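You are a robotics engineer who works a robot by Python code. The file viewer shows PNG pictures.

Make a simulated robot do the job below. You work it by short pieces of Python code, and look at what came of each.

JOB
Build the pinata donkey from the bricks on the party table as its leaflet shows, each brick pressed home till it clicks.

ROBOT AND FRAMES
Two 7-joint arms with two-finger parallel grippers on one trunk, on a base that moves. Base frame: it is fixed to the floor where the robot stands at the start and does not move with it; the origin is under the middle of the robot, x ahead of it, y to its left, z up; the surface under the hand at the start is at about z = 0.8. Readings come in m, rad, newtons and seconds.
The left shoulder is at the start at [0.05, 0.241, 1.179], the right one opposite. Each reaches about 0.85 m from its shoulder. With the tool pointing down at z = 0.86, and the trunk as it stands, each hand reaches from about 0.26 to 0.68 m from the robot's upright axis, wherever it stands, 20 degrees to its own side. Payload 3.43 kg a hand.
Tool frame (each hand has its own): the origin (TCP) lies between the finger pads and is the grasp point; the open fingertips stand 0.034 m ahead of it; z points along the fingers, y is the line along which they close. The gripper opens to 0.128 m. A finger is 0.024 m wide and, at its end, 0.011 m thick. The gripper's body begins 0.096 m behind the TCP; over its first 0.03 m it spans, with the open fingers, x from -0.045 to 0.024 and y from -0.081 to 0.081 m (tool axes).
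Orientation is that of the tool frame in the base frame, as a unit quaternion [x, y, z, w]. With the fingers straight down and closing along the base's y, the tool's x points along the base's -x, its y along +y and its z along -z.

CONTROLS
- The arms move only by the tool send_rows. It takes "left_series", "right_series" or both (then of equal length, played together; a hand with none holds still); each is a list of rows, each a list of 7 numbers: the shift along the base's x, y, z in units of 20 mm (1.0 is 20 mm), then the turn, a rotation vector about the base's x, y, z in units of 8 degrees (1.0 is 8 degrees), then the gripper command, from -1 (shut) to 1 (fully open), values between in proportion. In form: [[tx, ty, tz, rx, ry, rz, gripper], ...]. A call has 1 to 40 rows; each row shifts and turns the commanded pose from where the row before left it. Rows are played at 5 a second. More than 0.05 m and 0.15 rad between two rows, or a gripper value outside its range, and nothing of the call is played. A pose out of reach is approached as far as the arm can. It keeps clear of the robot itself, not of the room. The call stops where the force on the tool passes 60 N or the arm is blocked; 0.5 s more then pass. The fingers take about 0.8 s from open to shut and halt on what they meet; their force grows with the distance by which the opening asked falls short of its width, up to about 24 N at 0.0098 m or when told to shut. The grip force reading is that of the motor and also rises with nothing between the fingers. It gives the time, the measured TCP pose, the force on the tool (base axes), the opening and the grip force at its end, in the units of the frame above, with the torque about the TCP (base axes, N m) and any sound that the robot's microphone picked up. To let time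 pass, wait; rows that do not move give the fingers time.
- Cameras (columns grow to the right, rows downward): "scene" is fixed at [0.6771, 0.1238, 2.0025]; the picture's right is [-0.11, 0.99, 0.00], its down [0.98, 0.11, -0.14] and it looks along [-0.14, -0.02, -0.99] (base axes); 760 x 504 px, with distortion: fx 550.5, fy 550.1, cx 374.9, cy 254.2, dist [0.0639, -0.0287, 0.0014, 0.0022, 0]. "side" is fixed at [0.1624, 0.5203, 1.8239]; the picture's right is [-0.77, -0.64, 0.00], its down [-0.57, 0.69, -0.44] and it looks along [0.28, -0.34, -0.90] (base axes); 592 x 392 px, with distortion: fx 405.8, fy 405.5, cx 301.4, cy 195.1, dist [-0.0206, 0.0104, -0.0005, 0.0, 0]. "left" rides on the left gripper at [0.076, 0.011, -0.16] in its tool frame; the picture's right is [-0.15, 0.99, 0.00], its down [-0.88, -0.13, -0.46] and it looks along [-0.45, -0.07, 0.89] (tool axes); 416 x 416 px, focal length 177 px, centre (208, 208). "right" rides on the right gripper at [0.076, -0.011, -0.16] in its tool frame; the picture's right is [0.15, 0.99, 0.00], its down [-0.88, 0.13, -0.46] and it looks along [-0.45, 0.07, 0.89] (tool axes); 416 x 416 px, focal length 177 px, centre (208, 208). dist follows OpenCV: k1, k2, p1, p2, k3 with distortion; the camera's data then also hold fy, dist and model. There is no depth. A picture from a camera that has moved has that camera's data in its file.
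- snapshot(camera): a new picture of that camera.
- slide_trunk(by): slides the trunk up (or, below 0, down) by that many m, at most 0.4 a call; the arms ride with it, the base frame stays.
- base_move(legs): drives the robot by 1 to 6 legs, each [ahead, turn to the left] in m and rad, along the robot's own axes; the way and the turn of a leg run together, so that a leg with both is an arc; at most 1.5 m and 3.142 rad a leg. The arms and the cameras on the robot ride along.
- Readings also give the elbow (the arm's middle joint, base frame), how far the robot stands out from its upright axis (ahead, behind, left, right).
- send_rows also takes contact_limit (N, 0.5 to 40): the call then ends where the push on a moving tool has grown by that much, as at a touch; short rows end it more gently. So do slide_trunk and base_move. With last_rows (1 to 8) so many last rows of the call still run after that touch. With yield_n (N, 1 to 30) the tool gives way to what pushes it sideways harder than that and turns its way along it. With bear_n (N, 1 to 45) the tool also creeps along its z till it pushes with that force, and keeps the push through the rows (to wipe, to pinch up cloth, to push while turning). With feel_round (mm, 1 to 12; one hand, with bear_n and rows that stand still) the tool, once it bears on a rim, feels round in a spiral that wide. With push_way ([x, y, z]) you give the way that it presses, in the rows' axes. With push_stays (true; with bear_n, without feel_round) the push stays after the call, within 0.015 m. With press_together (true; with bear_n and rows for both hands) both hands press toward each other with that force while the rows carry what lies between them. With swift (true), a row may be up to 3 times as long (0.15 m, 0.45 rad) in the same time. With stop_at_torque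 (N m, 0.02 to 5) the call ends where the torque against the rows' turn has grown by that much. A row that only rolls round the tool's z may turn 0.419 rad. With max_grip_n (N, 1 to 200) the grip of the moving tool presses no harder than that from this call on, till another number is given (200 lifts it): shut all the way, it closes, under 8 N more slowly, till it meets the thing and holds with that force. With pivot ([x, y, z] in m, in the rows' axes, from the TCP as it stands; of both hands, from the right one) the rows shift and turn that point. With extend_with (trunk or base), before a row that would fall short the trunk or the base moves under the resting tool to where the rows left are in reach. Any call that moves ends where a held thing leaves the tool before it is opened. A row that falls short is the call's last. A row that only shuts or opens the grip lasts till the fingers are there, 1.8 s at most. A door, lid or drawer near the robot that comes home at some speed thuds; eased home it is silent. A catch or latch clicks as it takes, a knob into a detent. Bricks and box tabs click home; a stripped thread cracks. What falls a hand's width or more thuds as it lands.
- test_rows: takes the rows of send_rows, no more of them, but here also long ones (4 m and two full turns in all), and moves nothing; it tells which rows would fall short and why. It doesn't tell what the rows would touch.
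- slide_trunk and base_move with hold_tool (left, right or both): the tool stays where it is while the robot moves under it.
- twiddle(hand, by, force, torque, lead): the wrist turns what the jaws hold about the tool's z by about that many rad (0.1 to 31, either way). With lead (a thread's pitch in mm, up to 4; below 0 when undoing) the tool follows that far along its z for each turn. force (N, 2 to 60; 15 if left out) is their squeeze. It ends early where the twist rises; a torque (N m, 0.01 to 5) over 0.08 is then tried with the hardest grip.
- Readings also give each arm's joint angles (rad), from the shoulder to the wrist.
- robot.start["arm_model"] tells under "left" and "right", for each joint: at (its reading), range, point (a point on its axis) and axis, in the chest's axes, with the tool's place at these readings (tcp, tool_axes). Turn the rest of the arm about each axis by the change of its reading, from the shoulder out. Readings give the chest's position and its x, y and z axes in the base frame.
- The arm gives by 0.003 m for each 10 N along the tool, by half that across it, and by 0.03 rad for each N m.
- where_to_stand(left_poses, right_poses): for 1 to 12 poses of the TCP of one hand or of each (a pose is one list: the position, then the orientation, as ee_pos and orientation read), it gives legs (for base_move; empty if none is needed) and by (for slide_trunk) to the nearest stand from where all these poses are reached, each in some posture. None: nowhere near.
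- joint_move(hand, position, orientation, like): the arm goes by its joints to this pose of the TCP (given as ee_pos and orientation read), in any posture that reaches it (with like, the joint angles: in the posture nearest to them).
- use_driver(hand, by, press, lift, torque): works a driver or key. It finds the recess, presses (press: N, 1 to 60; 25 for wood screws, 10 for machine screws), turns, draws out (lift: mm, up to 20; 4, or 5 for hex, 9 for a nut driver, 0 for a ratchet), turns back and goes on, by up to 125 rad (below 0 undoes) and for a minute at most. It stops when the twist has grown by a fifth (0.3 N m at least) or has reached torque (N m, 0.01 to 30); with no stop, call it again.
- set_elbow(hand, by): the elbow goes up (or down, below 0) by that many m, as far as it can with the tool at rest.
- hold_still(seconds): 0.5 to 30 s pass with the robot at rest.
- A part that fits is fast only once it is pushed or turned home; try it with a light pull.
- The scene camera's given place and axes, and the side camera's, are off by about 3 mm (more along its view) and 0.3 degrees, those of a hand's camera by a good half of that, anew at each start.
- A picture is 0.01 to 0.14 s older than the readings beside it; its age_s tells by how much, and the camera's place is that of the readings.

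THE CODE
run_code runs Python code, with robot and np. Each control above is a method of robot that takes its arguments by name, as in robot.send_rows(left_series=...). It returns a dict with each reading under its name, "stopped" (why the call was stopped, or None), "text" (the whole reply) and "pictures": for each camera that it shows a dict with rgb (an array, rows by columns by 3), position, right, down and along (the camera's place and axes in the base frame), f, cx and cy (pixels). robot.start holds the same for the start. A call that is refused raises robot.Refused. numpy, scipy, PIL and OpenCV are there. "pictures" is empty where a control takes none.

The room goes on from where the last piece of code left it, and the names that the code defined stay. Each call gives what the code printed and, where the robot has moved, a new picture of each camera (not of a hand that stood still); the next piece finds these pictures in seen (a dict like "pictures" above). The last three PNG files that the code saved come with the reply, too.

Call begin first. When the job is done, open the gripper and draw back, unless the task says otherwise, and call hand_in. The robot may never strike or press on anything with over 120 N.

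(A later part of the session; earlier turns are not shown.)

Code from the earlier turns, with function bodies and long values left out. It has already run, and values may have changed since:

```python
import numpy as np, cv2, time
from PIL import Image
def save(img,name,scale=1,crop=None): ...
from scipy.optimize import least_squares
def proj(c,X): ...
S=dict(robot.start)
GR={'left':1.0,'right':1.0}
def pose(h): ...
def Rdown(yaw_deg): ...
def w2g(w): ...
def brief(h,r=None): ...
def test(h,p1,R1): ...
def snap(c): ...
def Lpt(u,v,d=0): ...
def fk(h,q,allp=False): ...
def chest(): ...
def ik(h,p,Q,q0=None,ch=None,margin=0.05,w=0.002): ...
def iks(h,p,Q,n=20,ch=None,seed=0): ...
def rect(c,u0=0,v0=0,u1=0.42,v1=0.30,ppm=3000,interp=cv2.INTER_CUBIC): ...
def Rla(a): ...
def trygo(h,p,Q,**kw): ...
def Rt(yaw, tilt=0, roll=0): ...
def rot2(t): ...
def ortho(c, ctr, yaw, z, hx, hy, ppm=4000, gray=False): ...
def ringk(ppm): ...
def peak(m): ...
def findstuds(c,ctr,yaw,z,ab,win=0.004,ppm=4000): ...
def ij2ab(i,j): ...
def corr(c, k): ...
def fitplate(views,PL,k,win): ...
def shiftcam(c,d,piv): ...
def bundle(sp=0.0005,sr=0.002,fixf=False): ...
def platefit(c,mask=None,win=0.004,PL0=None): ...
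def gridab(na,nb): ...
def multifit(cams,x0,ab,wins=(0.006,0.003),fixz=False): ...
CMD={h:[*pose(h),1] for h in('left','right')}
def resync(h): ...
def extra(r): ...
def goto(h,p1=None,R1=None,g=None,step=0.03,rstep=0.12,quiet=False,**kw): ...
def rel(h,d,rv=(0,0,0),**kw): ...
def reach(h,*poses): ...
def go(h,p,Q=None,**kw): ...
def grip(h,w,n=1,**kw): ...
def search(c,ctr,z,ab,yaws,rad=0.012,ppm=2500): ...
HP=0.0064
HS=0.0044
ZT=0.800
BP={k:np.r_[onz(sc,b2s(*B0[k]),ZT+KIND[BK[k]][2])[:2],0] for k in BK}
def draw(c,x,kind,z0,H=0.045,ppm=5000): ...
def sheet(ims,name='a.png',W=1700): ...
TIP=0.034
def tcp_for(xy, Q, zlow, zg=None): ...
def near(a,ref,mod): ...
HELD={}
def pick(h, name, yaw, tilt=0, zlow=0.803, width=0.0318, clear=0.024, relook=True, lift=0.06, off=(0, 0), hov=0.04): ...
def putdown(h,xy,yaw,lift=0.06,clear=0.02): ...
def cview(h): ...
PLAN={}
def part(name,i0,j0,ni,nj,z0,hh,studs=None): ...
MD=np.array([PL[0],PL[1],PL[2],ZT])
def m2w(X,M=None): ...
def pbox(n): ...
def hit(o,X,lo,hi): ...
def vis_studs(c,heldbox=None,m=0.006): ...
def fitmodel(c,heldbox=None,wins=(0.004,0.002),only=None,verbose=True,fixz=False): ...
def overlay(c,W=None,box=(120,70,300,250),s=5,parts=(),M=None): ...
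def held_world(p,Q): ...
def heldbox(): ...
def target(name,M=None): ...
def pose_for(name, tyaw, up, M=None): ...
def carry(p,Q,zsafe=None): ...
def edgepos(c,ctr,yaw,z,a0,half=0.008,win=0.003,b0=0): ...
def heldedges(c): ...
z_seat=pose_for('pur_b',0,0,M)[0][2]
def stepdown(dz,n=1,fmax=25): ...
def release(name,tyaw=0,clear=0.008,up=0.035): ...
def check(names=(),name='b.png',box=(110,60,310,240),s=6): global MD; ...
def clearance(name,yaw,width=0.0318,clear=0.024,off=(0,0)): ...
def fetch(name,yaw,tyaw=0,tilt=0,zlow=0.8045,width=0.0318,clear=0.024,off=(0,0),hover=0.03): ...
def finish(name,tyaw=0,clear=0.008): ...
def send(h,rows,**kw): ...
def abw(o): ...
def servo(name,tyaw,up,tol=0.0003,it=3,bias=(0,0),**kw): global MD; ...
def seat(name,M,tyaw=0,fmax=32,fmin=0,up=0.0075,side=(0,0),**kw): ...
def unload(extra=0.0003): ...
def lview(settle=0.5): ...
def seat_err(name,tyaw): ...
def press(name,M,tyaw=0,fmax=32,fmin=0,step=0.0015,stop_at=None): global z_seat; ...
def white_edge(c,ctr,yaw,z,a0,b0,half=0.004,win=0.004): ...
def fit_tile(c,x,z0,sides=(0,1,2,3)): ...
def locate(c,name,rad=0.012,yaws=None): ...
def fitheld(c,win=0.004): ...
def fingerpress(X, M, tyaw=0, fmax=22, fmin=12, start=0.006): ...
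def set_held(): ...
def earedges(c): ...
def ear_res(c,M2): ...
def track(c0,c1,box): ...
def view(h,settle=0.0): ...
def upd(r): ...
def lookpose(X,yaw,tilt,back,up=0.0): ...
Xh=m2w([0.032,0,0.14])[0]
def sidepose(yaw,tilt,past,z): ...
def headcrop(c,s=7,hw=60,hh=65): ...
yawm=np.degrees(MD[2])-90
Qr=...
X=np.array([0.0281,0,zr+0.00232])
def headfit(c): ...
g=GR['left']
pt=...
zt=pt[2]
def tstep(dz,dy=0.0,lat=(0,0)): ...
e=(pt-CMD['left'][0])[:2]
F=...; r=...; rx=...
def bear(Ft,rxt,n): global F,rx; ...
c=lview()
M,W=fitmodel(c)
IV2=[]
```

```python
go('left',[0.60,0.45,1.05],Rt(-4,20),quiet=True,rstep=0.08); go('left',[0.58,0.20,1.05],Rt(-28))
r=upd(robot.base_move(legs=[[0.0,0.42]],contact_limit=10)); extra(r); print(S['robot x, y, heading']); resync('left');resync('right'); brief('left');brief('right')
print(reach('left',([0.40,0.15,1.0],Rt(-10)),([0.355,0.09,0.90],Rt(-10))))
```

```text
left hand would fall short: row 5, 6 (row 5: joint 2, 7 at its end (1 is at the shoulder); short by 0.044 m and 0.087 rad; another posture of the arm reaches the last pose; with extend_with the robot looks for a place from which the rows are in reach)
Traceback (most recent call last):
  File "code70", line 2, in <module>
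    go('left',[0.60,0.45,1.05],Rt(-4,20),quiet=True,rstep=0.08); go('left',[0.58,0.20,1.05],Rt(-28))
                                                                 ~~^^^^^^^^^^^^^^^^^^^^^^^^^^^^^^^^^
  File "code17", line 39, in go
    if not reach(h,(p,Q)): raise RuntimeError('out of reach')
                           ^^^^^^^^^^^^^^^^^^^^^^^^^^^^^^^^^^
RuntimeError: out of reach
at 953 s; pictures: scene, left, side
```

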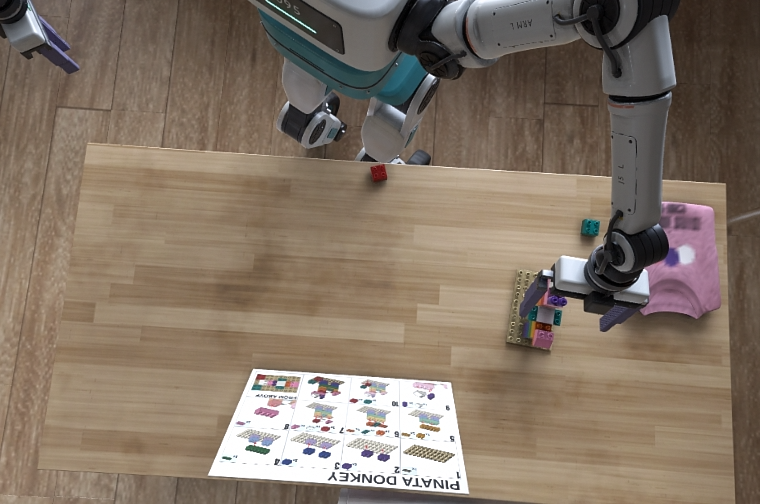

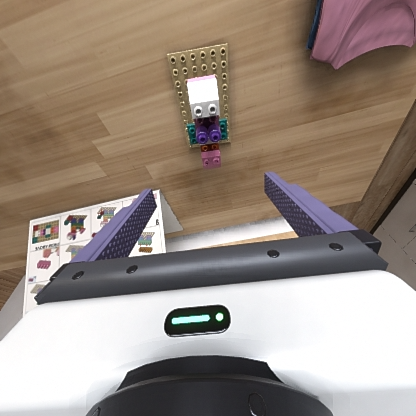

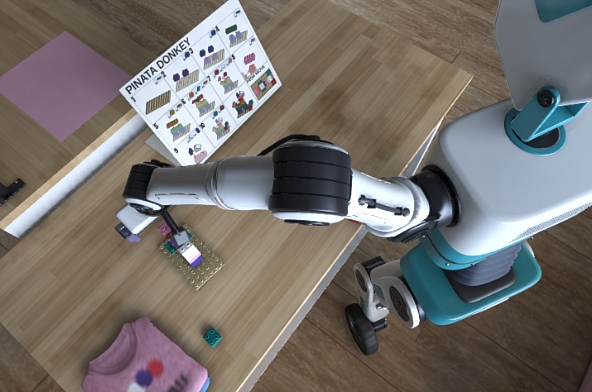

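```python
q0=np.array(S['left_joint angles']); print(q0,S['left_elbow'])
pA=np.array([0.58,0.36,1.16]); QA=Rt(-4,25); print(reach('left',(pA,QA)))
qA,e=ik('left',pA,QA,q0); print(qA,e)
pB=np.array([0.58,0.18,1.12]); QB=Rt(-28,15); qB,e=ik('left',pB,QB,np.array([2.0,0.9,-1.8,1.6,1.8,-1.5,0.6])); print(qB,e)
ch,A=chest()
for s in np.linspace(0,1,9):
    a,b,pts=fk('left',qA+(qB-qA)*s,True); print((A@a+ch).round(3),(A@b[:,2]).round(2),(A@pts[3]+ch).round(3))
```

```text
[ 0.072  2.567 -1.033  1.759 -0.206  0.648  2.562] [0.2858, 0.3527, 1.4291]
left hand would fall short: row 3, 4 (row 3: joint 2, 7 at its end (1 is at the shoulder); short by 0.037 m and 0.017 rad; another posture of the arm reaches the last pose; with extend_with the robot looks for a place from which the rows are in reach)
False
[ 0.5369  2.5156 -0.7573  1.7941 -0.6433  1.0424  2.952 ] 0.03663975865983897
[ 2.1994  1.4595 -1.6541  2.019   1.7335 -1.8048  0.5715] 1.8661174546903244e-05
[0.59  0.373 1.158] [ 0.38 -0.16 -0.91] [0.2   0.413 1.397]
[0.654 0.327 1.201] [ 0.68 -0.47 -0.56] [0.193 0.452 1.348]
[0.704 0.33  1.258] [ 0.87 -0.47 -0.16] [0.2   0.479 1.296]
[0.74  0.36  1.279] [ 0.96 -0.27  0.05] [0.221 0.493 1.248]
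[0.765 0.373 1.251] [ 1.   -0.08 -0.02] [0.252 0.496 1.21 ]
[0.772 0.341 1.196] [ 0.96 -0.04 -0.27] [0.289 0.49  1.186]
[0.743 0.272 1.145] [ 0.81 -0.12 -0.57] [0.328 0.477 1.178]
[0.674 0.206 1.118] [ 0.54 -0.2  -0.81] [0.364 0.459 1.187]
[0.58 0.18 1.12] [ 0.23 -0.12 -0.97] [0.391 0.44  1.212]
at 953 s; pictures: scene, side
```

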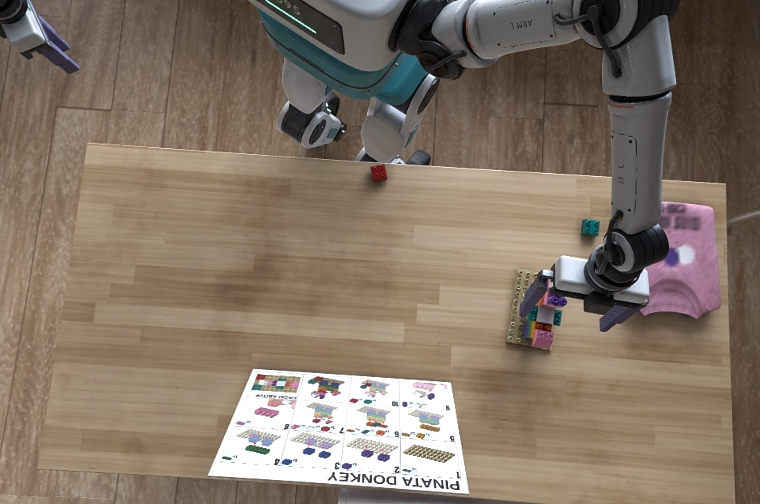

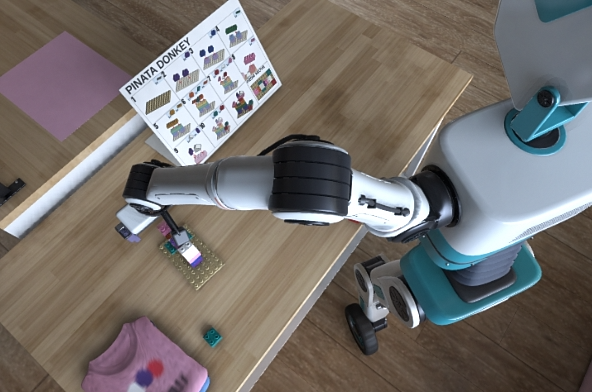

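```python
go('left',[0.62,0.46,1.13],Rt(-4,25)); q0=np.array(S['left_joint angles'])
pB=np.array([0.58,0.25,1.14]); QB=Rt(-20,20); qB,e=ik('left',pB,QB,qB); print(qB,e); ch,A=chest(); zs=[]
for s in np.linspace(0,1,9):
    a,b,pts=fk('left',q0+(qB-q0)*s,True); zs.append((A@a+ch)[2]); print((A@a+ch).round(3),(A@b[:,2]).round(2),(A@pts[3]+ch).round(3))
assert min(zs)>1.1
r=upd(robot.joint_move(hand='left',position=list(pB),orientation=list(QB.as_quat()),like=list(qB))); extra(r); resync('left'); brief('left'); print(S['left_joint angles'])
```

```text
left t=953.7 p [0.6224 0.459  1.1295] rv [ -0.92 -24.95  -4.16] F [-0.9, 0.1, -0.3] T [-0.01, 0.03, -0.01] w 0.1281 gf 0.0 stop None
[ 2.2572  1.6307 -1.5792  2.0268  1.6586 -1.8944  0.5288] 4.089545178089504e-06
[0.622 0.461 1.132] [ 0.42 -0.03 -0.91] [0.248 0.377 1.428]
[0.683 0.454 1.166] [ 0.78 -0.17 -0.61] [0.218 0.426 1.387]
[0.719 0.477 1.201] [ 0.95 -0.08 -0.3 ] [0.203 0.463 1.335]
[0.734 0.506 1.204] [ 0.98  0.11 -0.16] [0.204 0.487 1.281]
[0.739 0.504 1.172] [ 0.94  0.24 -0.25] [0.221 0.499 1.232]
[0.736 0.456 1.132] [ 0.86  0.21 -0.46] [0.25  0.5   1.194]
[0.712 0.375 1.109] [ 0.73  0.06 -0.68] [0.286 0.493 1.172]
[0.658 0.294 1.115] [ 0.54 -0.09 -0.84] [0.323 0.48  1.169]
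[0.58 0.25 1.14] [ 0.32 -0.12 -0.94] [0.353 0.467 1.183]
left t=959.5 p [0.5822 0.2504 1.1413] rv [ -3.59 -19.68 -19.79] F [1.1, 0.9, -0.5] T [0.07, 0.0, 0.02] w 0.1281 gf 0.0 stop None
[1.787, 1.63, -1.117, 2.012, 1.681, -1.878, 0.52]
at 959 s; pictures: scene, left, side
```

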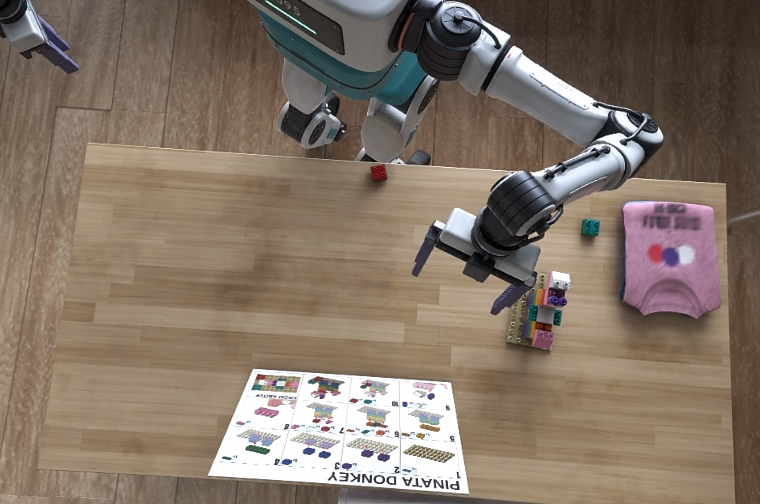

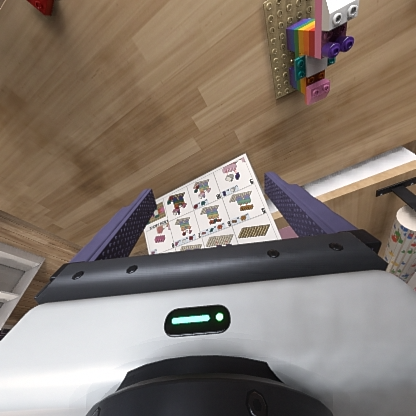

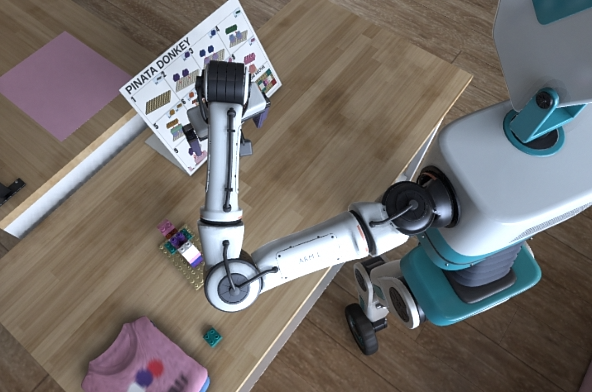

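```python
go('left',[0.58,0.12,1.04],Rt(-28),quiet=True)
r=upd(robot.base_move(legs=[[0.0,0.46]],contact_limit=10)); extra(r); print(S['robot x, y, heading']); resync('left');resync('right'); brief('left');brief('right')
go('left',[0.45,0.20,1.0],Rt(-10),quiet=True); go('left',[0.36,0.09,0.90],Rt(-10)); c=lview(); sheet([locate(c,'red_a')]); print(S['left_joint angles'],S['left_elbow'])
```

```text
[0.0482, 0.0, -0.026]
left t=965.3 p [0.4707 0.3413 1.0395] rv [ 0.23 -0.46 -1.83] F [0.6, 1.2, -0.6] T [-0.01, 0.0, 0.01] w 0.1281 gf 0.1 stop None
right t=965.3 p [ 0.4308 -0.4094  0.9996] rv [ -0.12   0.23 -31.21] F [-0.9, -0.3, 0.2] T [0.03, 0.03, -0.02] w 0.0361 gf 0.1 stop None
left t=968.3 p [0.3606 0.0902 0.9003] rv [  0.11  -0.23 -10.21] F [-1.1, 0.5, -0.6] T [-0.07, -0.03, 0.02] w 0.1281 gf 0.1 stop None
red_a score 0.41 [0.3233 0.0935] yaw 19.8 [np.int64(4)] 0.10 moved [-1.6  1.1]
[1.326, 0.59, -1.494, 2.258, 1.372, -1.651, 1.497] [0.3727, 0.3898, 1.1165]
at 969 s; pictures: scene, right, left, side, a.png
```

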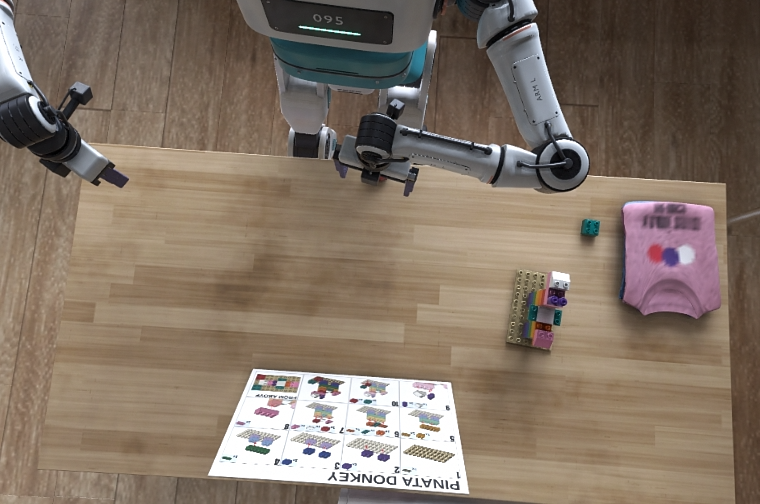

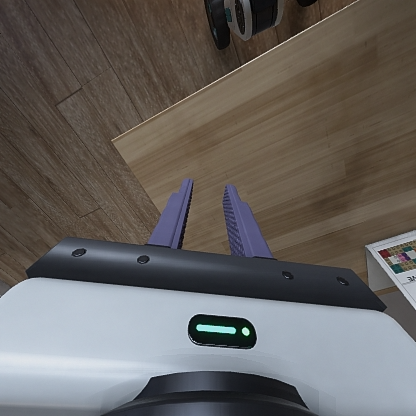

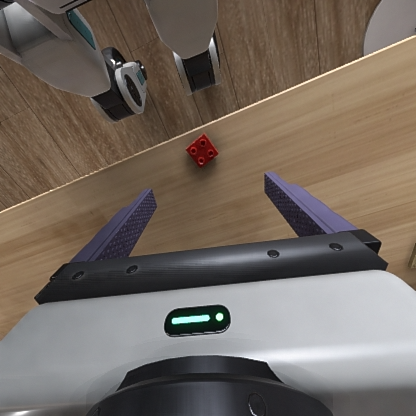

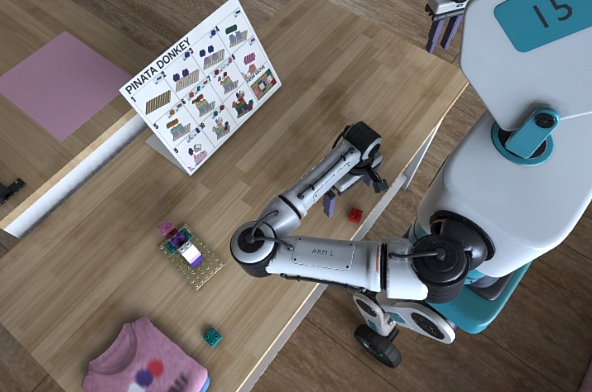

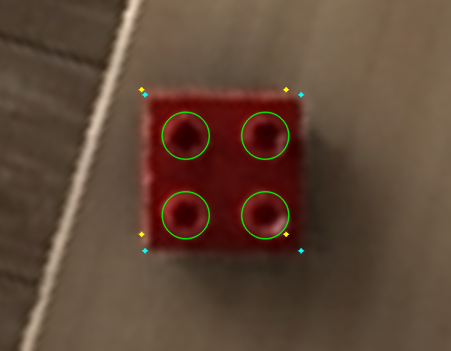

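```python
ims=[pick('left','red_a',20,0,zlow=0.804)]; putdown('left',(0.50,0.28),-4)
rel('left',[0.03,0.03,0.0],g=1.0,quiet=True); c=lview(); ims.append(locate(c,'red_a',0.005,BP['red_a'][2]+np.radians(np.arange(-6,7,1.5))))
TILT=28
def tilt_tcp(xy,Q,zlow):
    M_=Q.as_matrix(); fw=np.r_[-M_[:2,0]/np.linalg.norm(M_[:2,0]),0]
    tip=np.r_[xy[:2],zlow+0.012*abs(M_[2,0])]+0.0053*fw; return tip-TIP*M_[:,2]
def pick_tilted(name,yaw):
    y=near(np.degrees(BP[name][2]),yaw,90); Q=Rt(y,TILT); p=tilt_tcp(BP[name],Q,0.8062); bp=BP[name].copy()
    assert reach('left',(p+[0,0,0.04],Q),(p,Q))
    go('left',p+[0,0,0.04],Q,g=w2g(0.056),quiet=True); go('left',p+[0,0,0.006],Q,step=0.006,contact_limit=5,quiet=True); go('left',p,Q,step=0.003,contact_limit=5,quiet=True)
    grip('left',0); brief('left'); assert abs(S['left_width']-0.031)<0.002
    HELD['left']=dict(name=name,yaw=y,tilt=TILT,p=CMD['left'][0].copy(),Q=Q,bp=bp,width=0.0318); set_held(); H=HELD['left']; H['bt'][1]=-0.0005
    print('from pick',H['bt']*1000); c=lview(); im=fitheld(c); go('left',p+[0,0,0.04],Q,step=0.015,quiet=True); c=lview(); im2=fitheld(c); return [im,im2]
ims+=pick_tilted('red_a',-4); sheet(ims)
```

```text
red_a score 0.37 [0.3231 0.0931] yaw 19.5 [np.int64(4)] 0.01 moved [-0.2 -0.4]
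left t=973.8 p [0.3225 0.0936 0.8374] rv [ 0.23  0.23 19.34] F [-0.4, 0.0, 0.4] T [0.0, -0.02, -0.01] w 0.031 gf 23.6 stop None
left t=979.8 p [0.4998 0.2804 0.8376] rv [-0.11  0.11 -3.78] F [-0.9, -0.5, -0.3] T [-0.01, 0.0, -0.01] w 0.031 gf 24.1 stop None
red_a score 0.44 [0.4996 0.2786] yaw -3.3 [np.int64(4)] 0.05 moved [-0.4 -1.4]
left t=988.9 p [0.4878 0.279  0.8414] rv [ -1.16 -28.01  -3.59] F [-0.1, 0.2, -0.1] T [-0.01, -0.04, 0.0] w 0.0305 gf 24.4 stop None
from pick [10.0425 -0.5    41.9807]
 held red_a in tool mm [10.39 -0.37 41.8 ] dyaw -0.63 [np.int64(4)] e 0.13
 held red_a in tool mm [10.34 -0.3  41.82] dyaw 0.27 [np.int64(4)] e 0.10
at 991 s; pictures: scene, left, side, a.png
```

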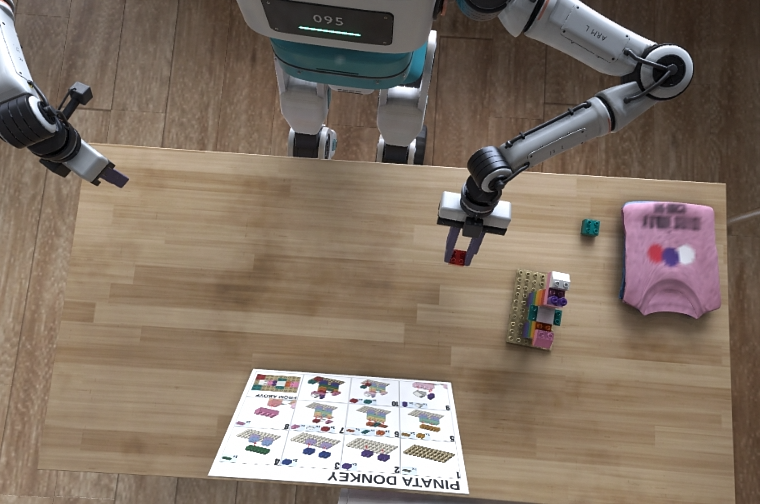

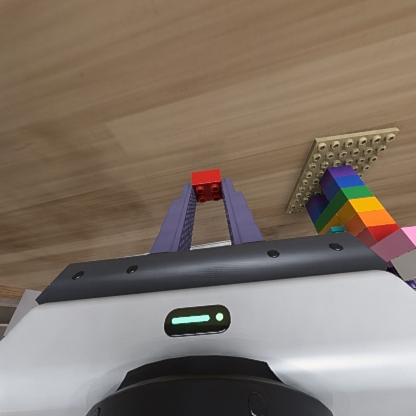

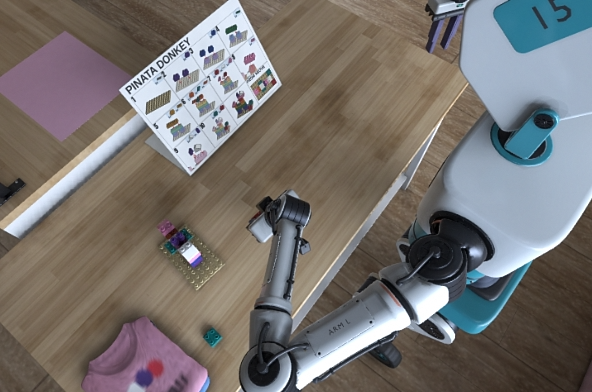

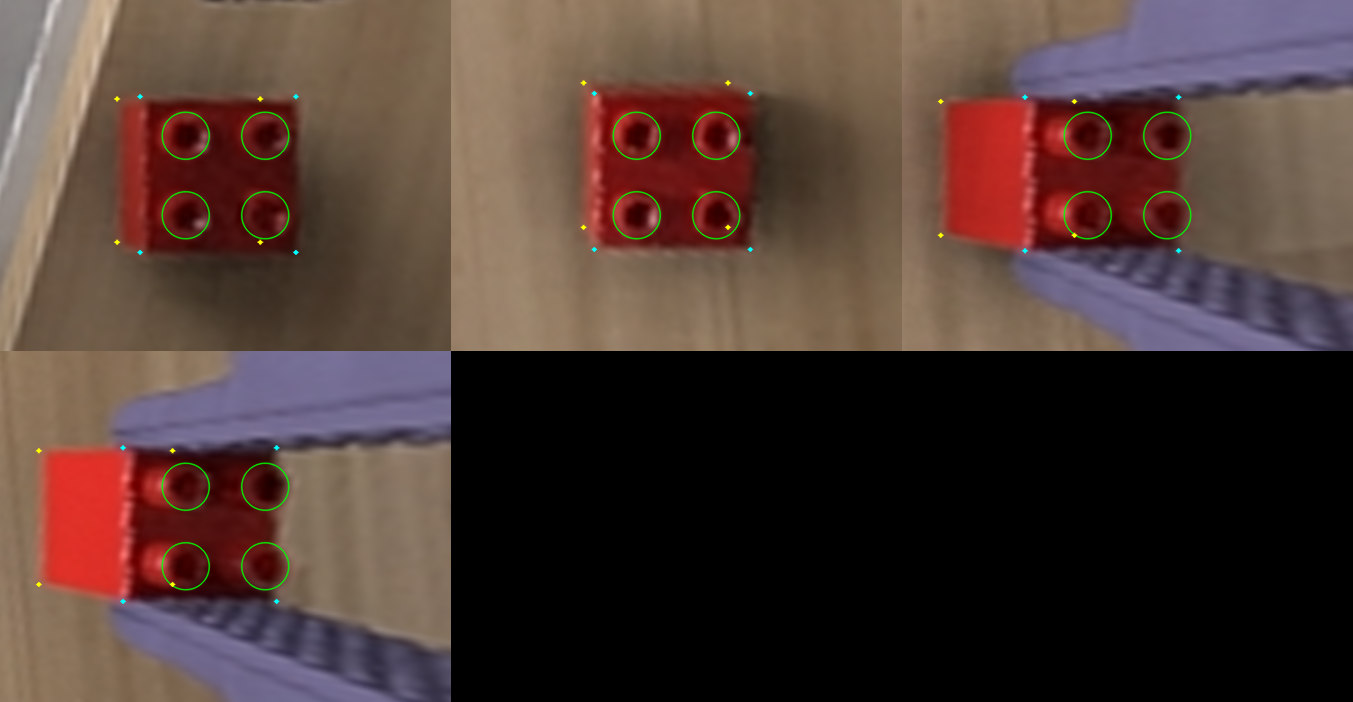

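```python
H=HELD['left']; H['bt']=np.array([0.01035,-0.0005,0.0418]); print(PLAN['red_a'])
p,Q=pose_for('red_a',0,0.03); pf=p+abw([0.065,0]); p0=CMD['left'][0]
assert reach('left',([pf[0],p0[1],pf[2]],Q),(pf,Q),(p+abw([0.02,0])-[0,0,0.015],Q),(p-[0,0,0.03],Q))
go('left',[pf[0],p0[1],pf[2]],Q,quiet=True); go('left',pf,Q,step=0.02)
go('left',p+abw([0.03,0])-[0,0,0.015],Q,step=0.006,contact_limit=3,quiet=True)
c=lview(); M,W=fitmodel(c,heldbox(),wins=(0.006,0.002)); print(S['left_joint angles'],S['left_elbow'])
Image.fromarray(overlay(c,W,parts=['red_a'],M=M,box=(120,140,260,250),s=9)).save('b.png')
```

```text
{'i0': 8, 'j0': 0, 'ni': 2, 'nj': 2, 'z0': 0.0064, 'h': 0.0191, 'studs': [(8, 0), (8, 1), (9, 0), (9, 1)]}
left t=994.7 p [0.4517 0.4992 0.8798] rv [ -1.27 -28.03  -4.52] F [-0.4, 0.3, -0.7] T [0.02, 0.02, -0.03] w 0.0305 gf 23.5 stop None
 model [0.5849 0.4578] yaw 175.58 z 0.8000 n 1 / 13 e 0.00 d [-2.76  0.39  0.  ]
   px res: {}
[1.059, 1.688, -1.443, 1.878, 1.405, -0.71, 0.211] [0.1015, 0.5491, 1.1864]
at 997 s; pictures: scene, left, side, b.png
```

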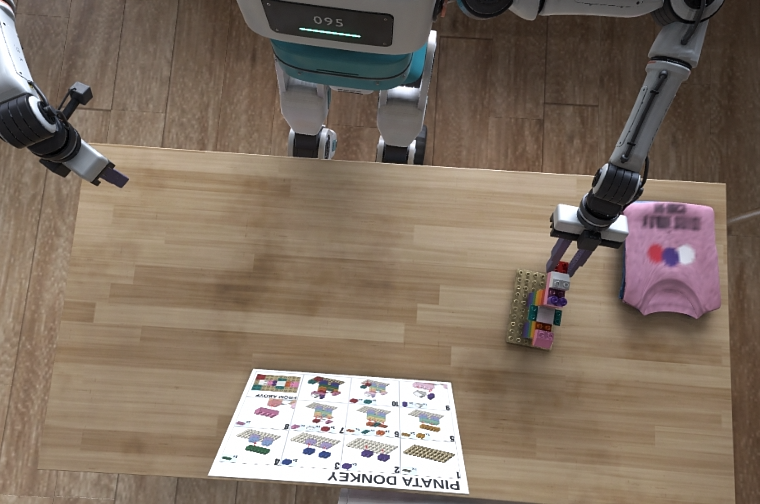

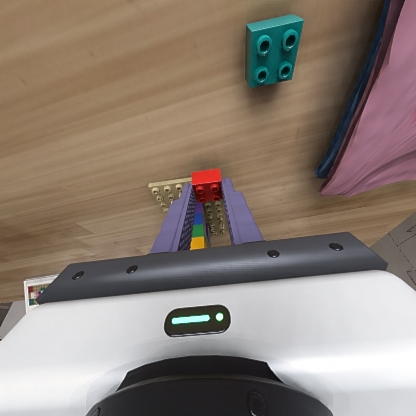

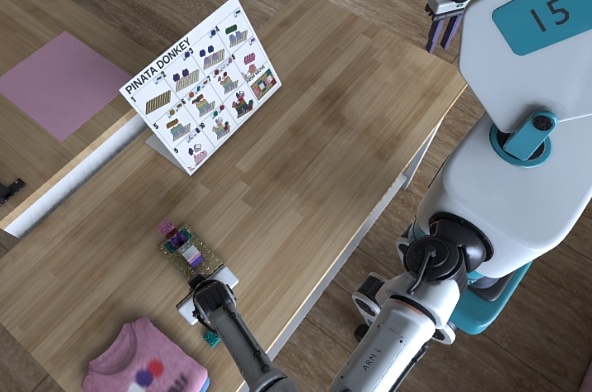

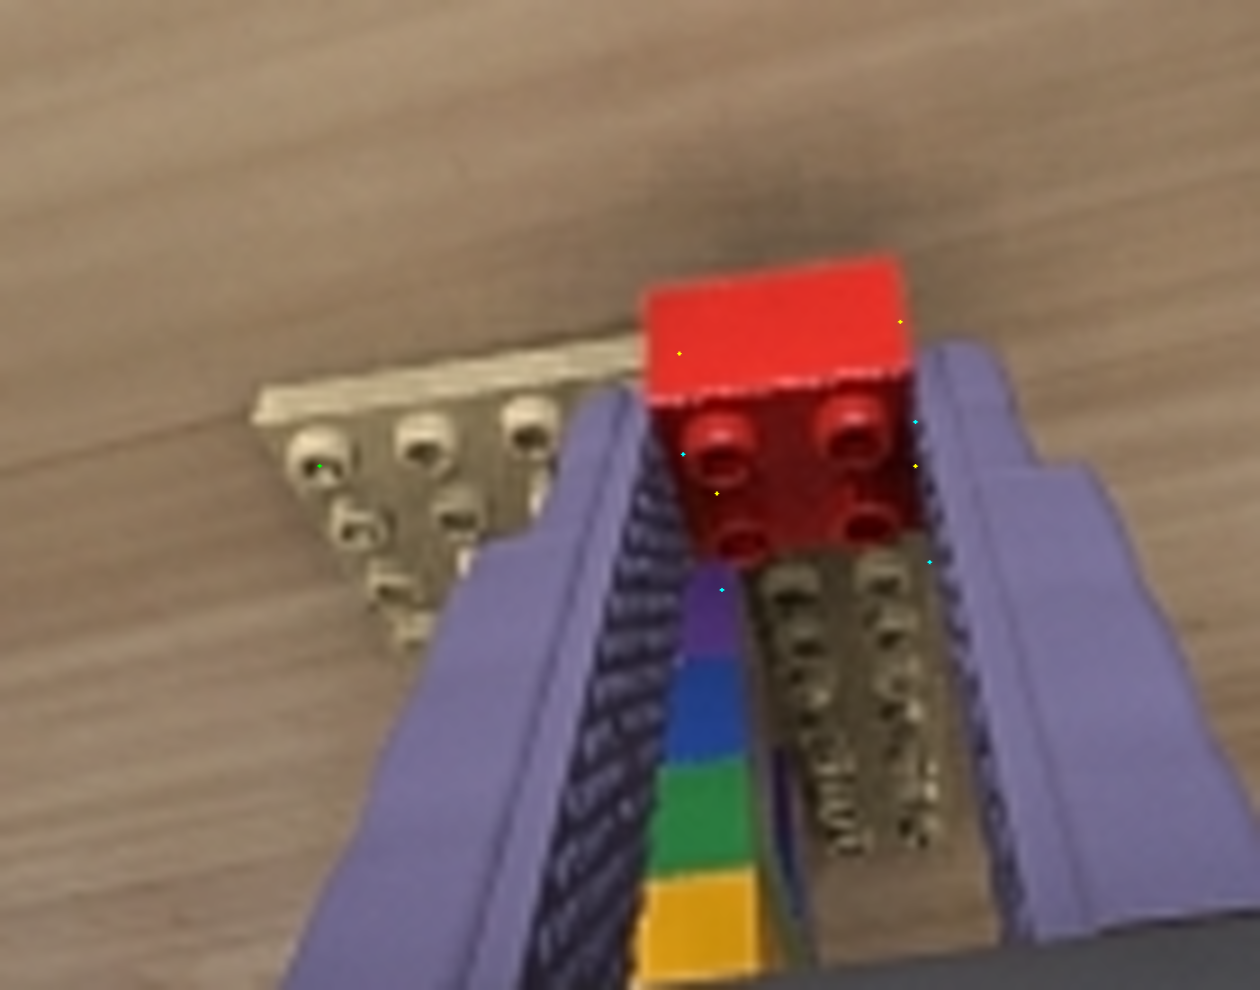

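```python
MD[:2]=[0.5865,0.4573]
p,Q=pose_for('red_a',0,0.014); go('left',p,Q,step=0.004,contact_limit=3)
c=lview(); M,W=fitmodel(c,heldbox(),wins=(0.004,0.002),fixz=True)
Image.fromarray(overlay(c,W,parts=['red_a','plate'],M=M,box=(115,130,255,240),s=10)).save('b.png')
```

```text
left t=999.3 p [0.5152 0.4946 0.8625] rv [ -1.16 -27.89  -4.51] F [0.0, -0.2, -0.6] T [0.0, -0.03, 0.0] w 0.0305 gf 23.5 stop None
 model [0.5848 0.4579] yaw 175.84 z 0.8000 n 8 / 14 e 0.10 d [-1.74  0.64  0.  ]
   px res: {}
at 1000 s; pictures: scene, left, side, b.png
```

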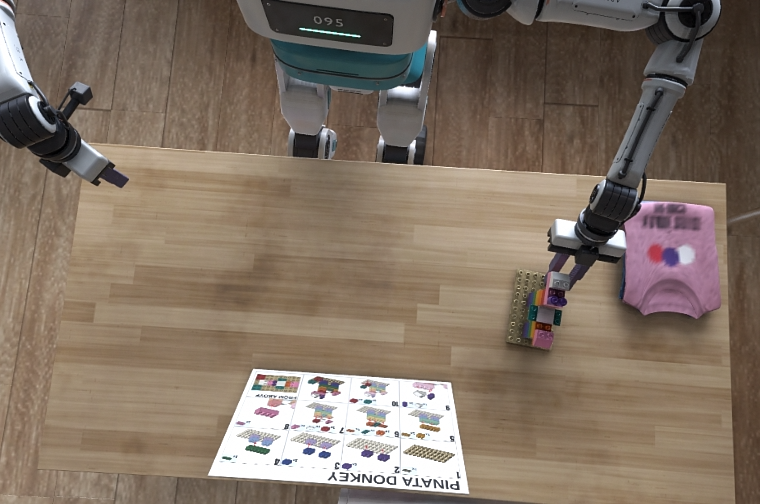

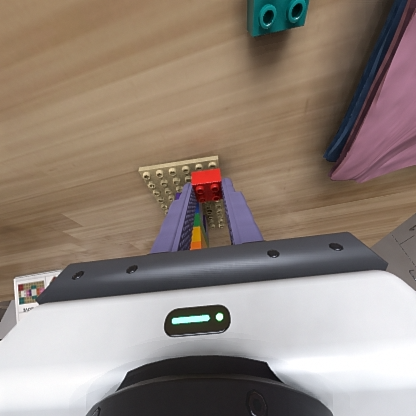

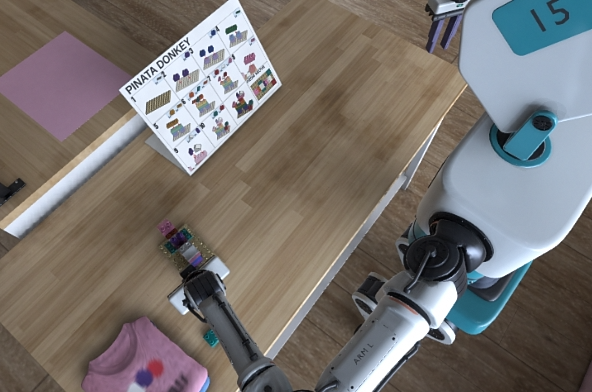

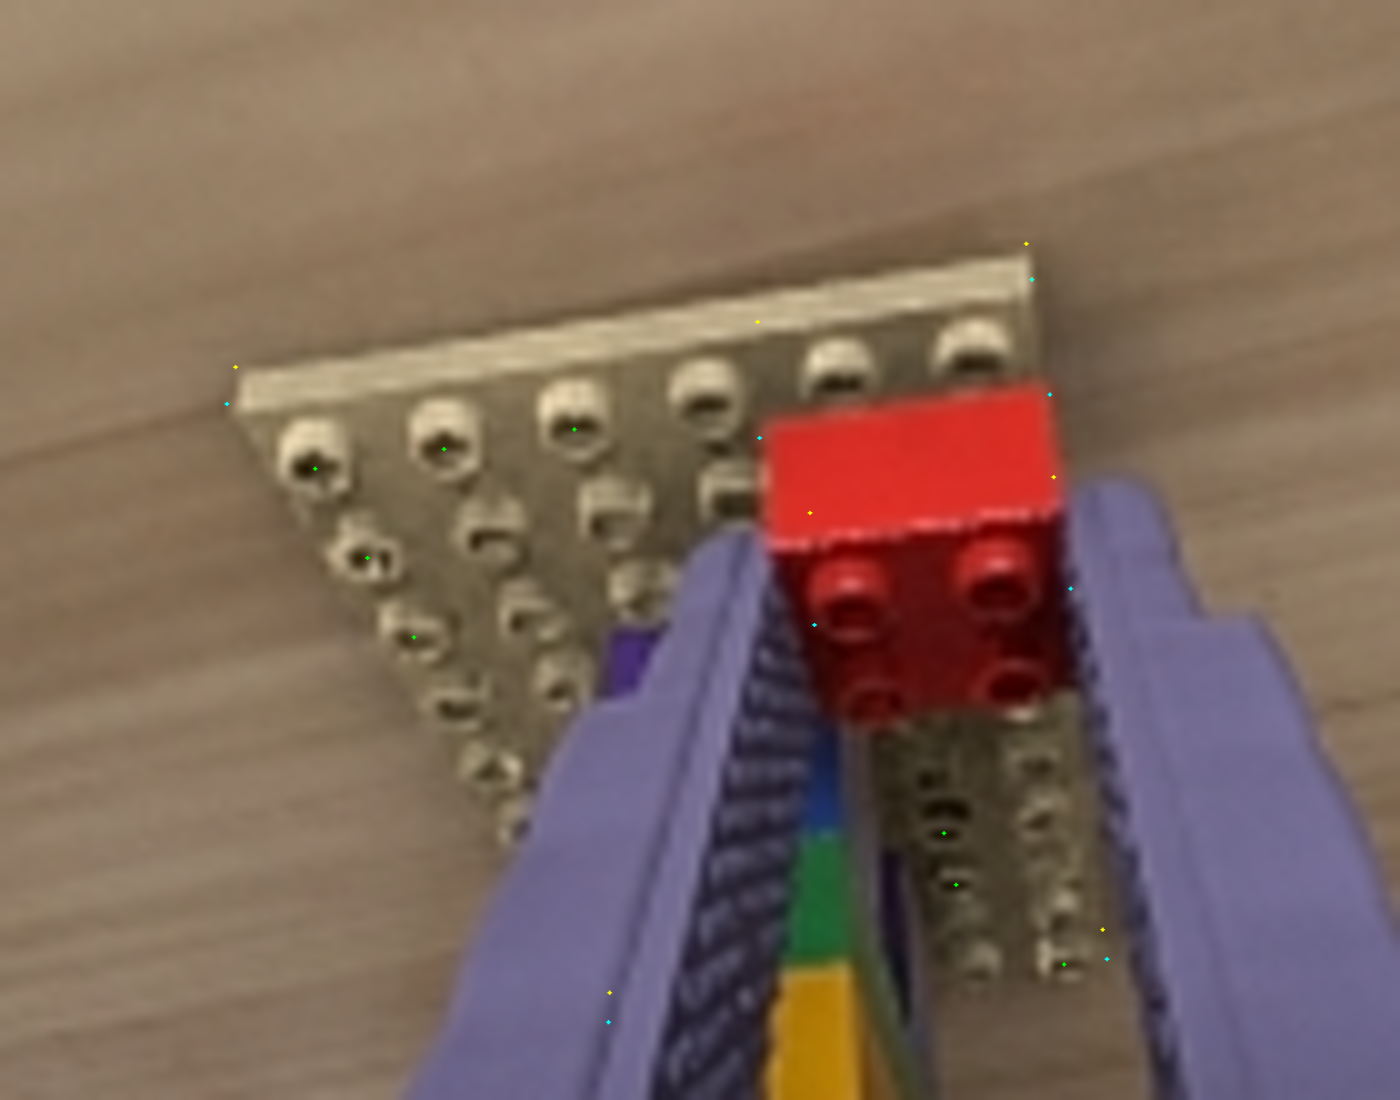

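```python
def cornerfit(c,verbose=True):
    M=MD.copy(); M[3]=ZT
    X,nm=vis_studs(c,heldbox(),0.003); X=X[(nm=='plate')&(X[:,0]>0.035)]
    for it in range(2):
        bs=np.array([-0.036,-0.018,0,0.018,0.036]); E=[]
        for b in bs:
            a,s=edgepos(c,M,M[2],ZT,0.0794,half=0.008,win=0.003 if it==0 else 0.002,b0=b); E.append(np.r_[rot2(M[2])@[a,b]+M[:2]])
        E=np.array(E); o,uv,_=findstuds(c,M[:2],M[2],ZT+HP+HS-0.001,X[:,:2],0.003); ok=o[:,2]>0.15
        def res(v):
            ea=((E-v[:2])@rot2(v[2]))[:,0]-0.0794
            return np.r_[ea/0.00015,(proj(c,m2w(X[ok]+[0,0,v[3]],np.r_[v[:3],ZT]))-uv[ok]).ravel()/0.15,(v[3]+0.001)/0.001,(v[2]-MD[2])/0.005]
        s=least_squares(res,np.r_[M[:3],-0.001],loss='soft_l1',x_scale=0.001); M[:3]=s.x[:3]
    if verbose: print(' corner fit',M[:2],'yaw %.2f'%np.degrees(M[2]),'stud dz %.1f'%(s.x[3]*1000),'n',ok.sum(),'edge res',(s.fun[:5]*0.15).round(2))
    return M
def held_by_edge(c):
    H=HELD['left']; b,yw=held_world(c['p'],c['Q']); fw=-c['Q'].apply([1,0,0]); ty=np.arctan2(fw[1],fw[0])
    a,s=edgepos(c,b,ty,b[2],-0.0158,win=0.002); d=a+0.0158; H['bt']=H['bt']+c['Q'].inv().apply([d*np.cos(ty),d*np.sin(ty),0]); print(' brick edge shift %.2f mm'%(d*1000),H['bt']*1000)
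go('left',p+abw([0.0,0])+[0,0,0.0],Q,quiet=True)
c=lview(); held_by_edge(c); M=cornerfit(c); MD[:3]=M[:3]
for k in range(2):
    p,Q=pose_for('red_a',0,0.0075,M); go('left',p,Q,step=0.004,contact_limit=3,quiet=True)
    c=lview(); M=cornerfit(c); MD[:3]=M[:3]; p,Q=pose_for('red_a',0,0.0075,M); print(' error',((p-CMD['left'][0])*1000).round(2))
Image.fromarray(overlay(c,None,parts=['red_a','plate'],M=M,box=(115,130,255,240),s=10)).save('b.png')
```

```text
brick edge shift 0.30 mm [10.0851 -0.5    41.9408]
 corner fit [0.5861 0.457 ] yaw 175.65 stud dz -1.2 n 7 edge res [ 0.02  0.02  0.02 -0.08 -0.08]
 corner fit [0.5864 0.457 ] yaw 175.75 stud dz -1.2 n 7 edge res [ 0.01 -0.   -0.01 -0.02 -0.04]
 error [ 0.24 -0.18  0.04]
 corner fit [0.5863 0.4566] yaw 175.43 stud dz -1.2 n 7 edge res [-0.02 -0.02 -0.02 -0.02 -0.02]
 error [ 0.18 -0.01  0.03]
at 1003 s; pictures: scene, left, side, b.png
```

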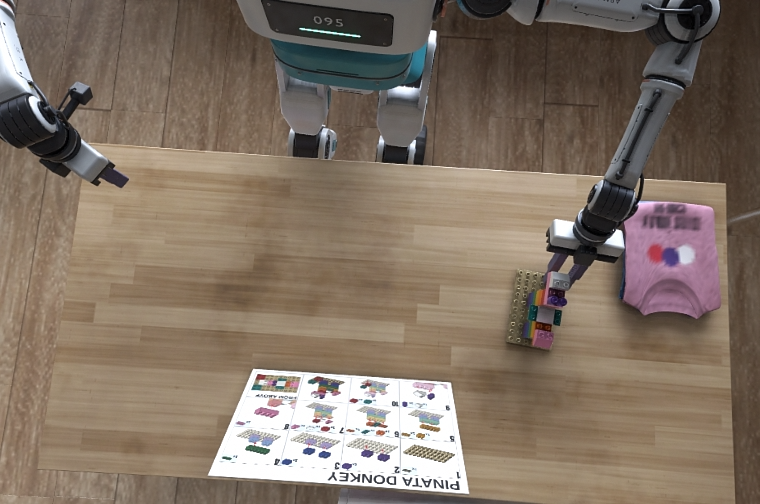

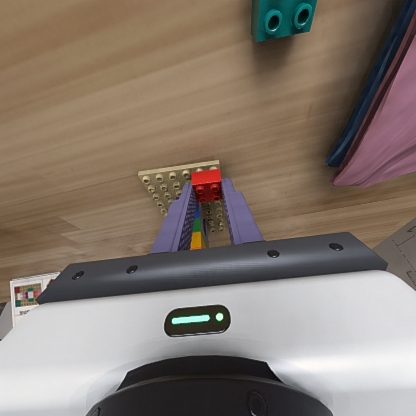

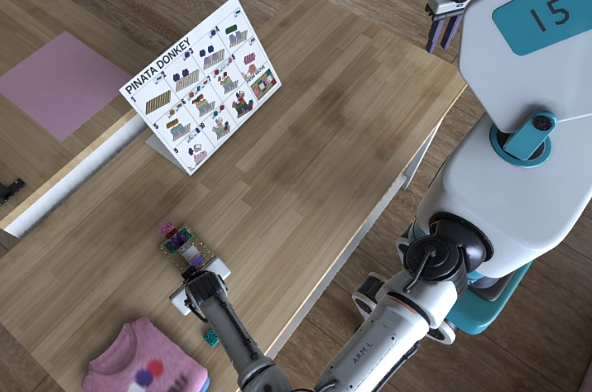

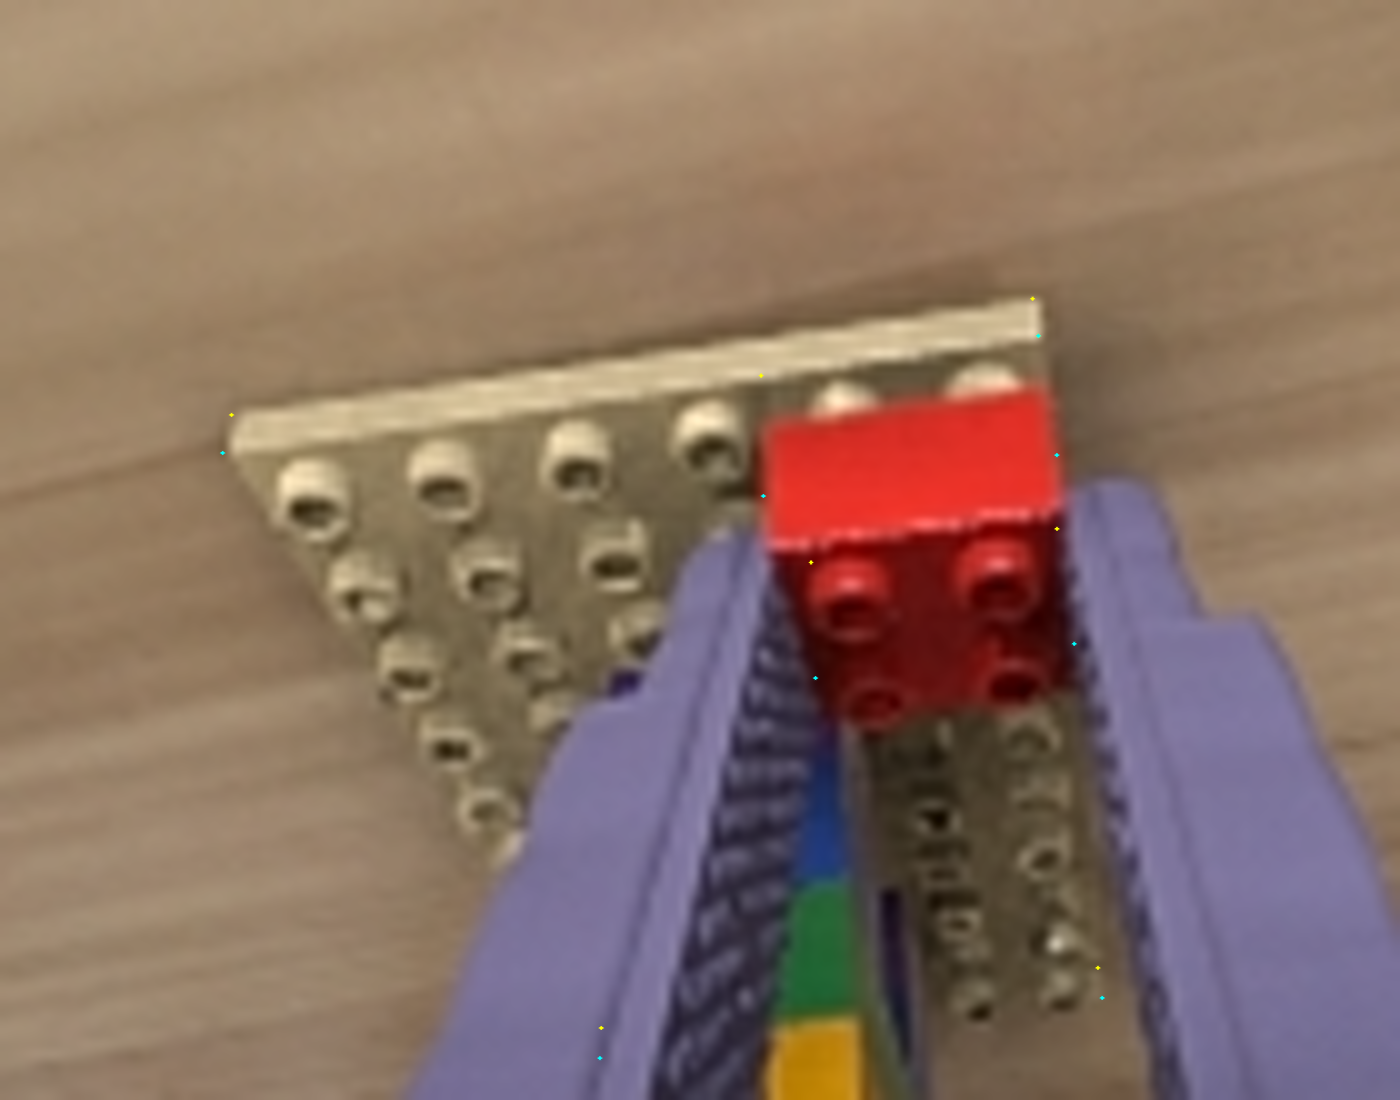

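```python
from scipy.ndimage import gaussian_filter1d as gf
def edge3(c,P0,d,e,half,win=0.002):
    t=np.arange(-win-0.001,win+0.001,0.0001); u=np.linspace(-half,half,9)
    Xs=P0+t[None,:,None]*d+u[:,None,None]*e; uv=proj(c,Xs).astype(np.float32)
    pr=cv2.remap(c['rgb'].astype(np.float32),uv[...,0],uv[...,1],cv2.INTER_CUBIC).mean(0)
    g_=np.linalg.norm(gf(pr,4,axis=0,order=1,mode='nearest'),axis=1); g_[:10]=0;g_[-10:]=0; return t[np.argmax(g_)]
_cornerfit=cornerfit
def cornerfit(c,verbose=True):
    M=_cornerfit(c,False); bv=np.r_[rot2(M[2])@[0,1.],0]
    e=[edge3(c,m2w([0.0794,s*0.0476,0.0032],M)[0],bv,np.array([0,0,1.]),0.0015) for s in(-1,1)]
    M[:2]+=bv[:2]*np.mean(e)
    if verbose: print(' corner fit',M[:2],'yaw %.2f'%np.degrees(M[2]),'ends',np.round(np.array(e)*1000,2))
    return M
def held_lat(c):
    H=HELD['left']; b,yw=held_world(c['p'],c['Q']); fw=-c['Q'].apply([1,0,0]);fw[2]=0;fw/=np.linalg.norm(fw); yv=c['Q'].apply([0,1,0])
    e=[edge3(c,b-fw*0.0158+s*yv*0.0158+[0,0,0.004],yv,np.array([0,0,1.]),0.002) for s in(-1,1)]; print(' brick ends',np.round(np.array(e)*1000,2)); return np.mean(e)
print(held_lat(c)); M=cornerfit(c)
def cpress(name,M,fmax=16):
    global z_seat,MD
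    z_seat=pose_for(name,0,0,M)[0][2]; g=GR['left']; clicks=0; tries=0
    e=pose_for(name,0,0,M)[0]-CMD['left'][0]; lat=e[:2]; dz=CMD['left'][0][2]-(z_seat+0.0048)
    for k in range(40):
        r=send('left',[[lat[0]/0.02,lat[1]/0.02,-dz/0.02,0,0,0,g]]+[[0,0,0,0,0,0,g]]*3)
        F=np.array(S['left_force']); c=lview(0); M2=cornerfit(c,False); e=pose_for(name,0,0,M2)[0]-c['p']
        # what the picture fixes along the slanted view: (ahead error) - 1.05*(height)
        print('  cmd %.1f meas %.1f'%((CMD['left'][0][2]-z_seat)*1000,(S['left_ee_pos'][2]-z_seat)*1000),'seen',(e*1000).round(1),'x if on top %.1f'%((e[0]+0.97*(e[2]+0.0037))*1000),'F',F,'T',S['left_wrist_torque'])
        clicks+=r['text'].count('click')
        if clicks and F[2]>=12: return True
        if r['stopped'] or F[2]>fmax or np.linalg.norm(F[:2])>7: return False
        dz=0.001; lat=np.zeros(2)
        if F[2]<2.2 and not clicks:
            if np.linalg.norm(e[:2])>0.0005 and tries<5: tries+=1; lat=np.clip(e[:2]*0.7,-0.001,0.001); dz=0; print('   slide',(lat*1000).round(1))
        elif F[2]>4: lat=np.clip(F[:2]*0.00008,-0.0003,0.0003)*(np.abs(F[:2])>1.2)
    return False
```

```text
brick ends [-0.1  0.4]
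0.00014999999999999454
 corner fit [0.5864 0.4571] yaw 175.43 ends [-0.7 -0.4]
at 1003 s; pictures: none, as the robot has not moved
```

```python
d=held_lat(c); H['bt'][1]+=float(np.clip(d,-0.0004,0.0004))*0.5; print(H['bt'])
ok=cpress('red_a',M); print(ok)
c=lview(0); save(c['rgb'],'b.png',10,(115,130,255,240))
```

```text
brick ends [-0.1  0.4]
[ 0.0101 -0.0004  0.0419]
  cmd 4.7 meas 4.0 seen [-1.2  0.7 -4.7] x if on top -2.2 F [0.1 0.3 0.1] T [0.02, 0.0, -0.02]
   slide [-0.8  0.5]
  cmd 4.8 meas 5.0 seen [ 0.1 -0.2 -4.8] x if on top -0.9 F [-0.1  0.   0.1] T [-0.02, -0.01, -0.02]
  cmd 3.8 meas 4.2 seen [ 0.2 -0.2 -3.8] x if on top 0.1 F [ 0.7 -0.6  0. ] T [0.02, 0.02, 0.0]
  cmd 2.8 meas 3.5 seen [ 0.5 -0.2 -3.5] x if on top 0.7 F [0.3 0.4 2.3] T [0.02, -0.01, -0.04]
  cmd 1.8 meas 3.2 seen [ 0.4 -0.1 -3.2] x if on top 0.8 F [-1.3  0.8  4.3] T [0.02, -0.02, -0.04]
  cmd 0.8 meas 3.2 seen [ 0.4 -0.2 -3.2] x if on top 0.9 F [ 0.  -0.5  4.1] T [-0.02, -0.04, -0.06]
  cmd -0.2 meas 3.1 seen [ 0.4 -0.2 -3.1] x if on top 1.0 F [-1.1 -0.9  5.2] T [0.02, -0.01, -0.02]
  cmd -1.2 meas 3.7 seen [ 1.  -0.4 -3.7] x if on top 1.0 F [-1.1  0.7  6.6] T [0.0, -0.06, -0.04]
  cmd -2.2 meas 3.5 seen [ 1.  -0.4 -3.5] x if on top 1.2 F [-2.1  0.3  7.9] T [0.0, 0.02, -0.02]
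  cmd -3.2 meas 3.3 seen [ 1.1 -0.5 -3.3] x if on top 1.5 F [-1.   0.5 10.9] T [0.02, -0.07, -0.03]
   [['heard: click'] at 1012.5 s]
   >> heard: click
  cmd -4.2 meas -0.5 seen [-0.   0.1  0.5] x if on top 4.0 F [-1.7  0.7  7.8] T [-0.04, -0.01, -0.04]
  cmd -5.2 meas -0.5 seen [-0.   0.1  0.5] x if on top 4.0 F [-1.7  0.9  9.1] T [-0.03, -0.02, -0.02]
  cmd -6.2 meas -0.5 seen [-0.   0.1  0.5] x if on top 4.0 F [0.1 1.1 9.7] T [-0.07, 0.07, -0.04]
  cmd -7.2 meas -0.5 seen [-0.   0.1  0.5] x if on top 4.0 F [-0.4  0.7 12.5] T [-0.07, 0.03, -0.05]
True
at 1015 s; pictures: scene, left, side, b.png
```

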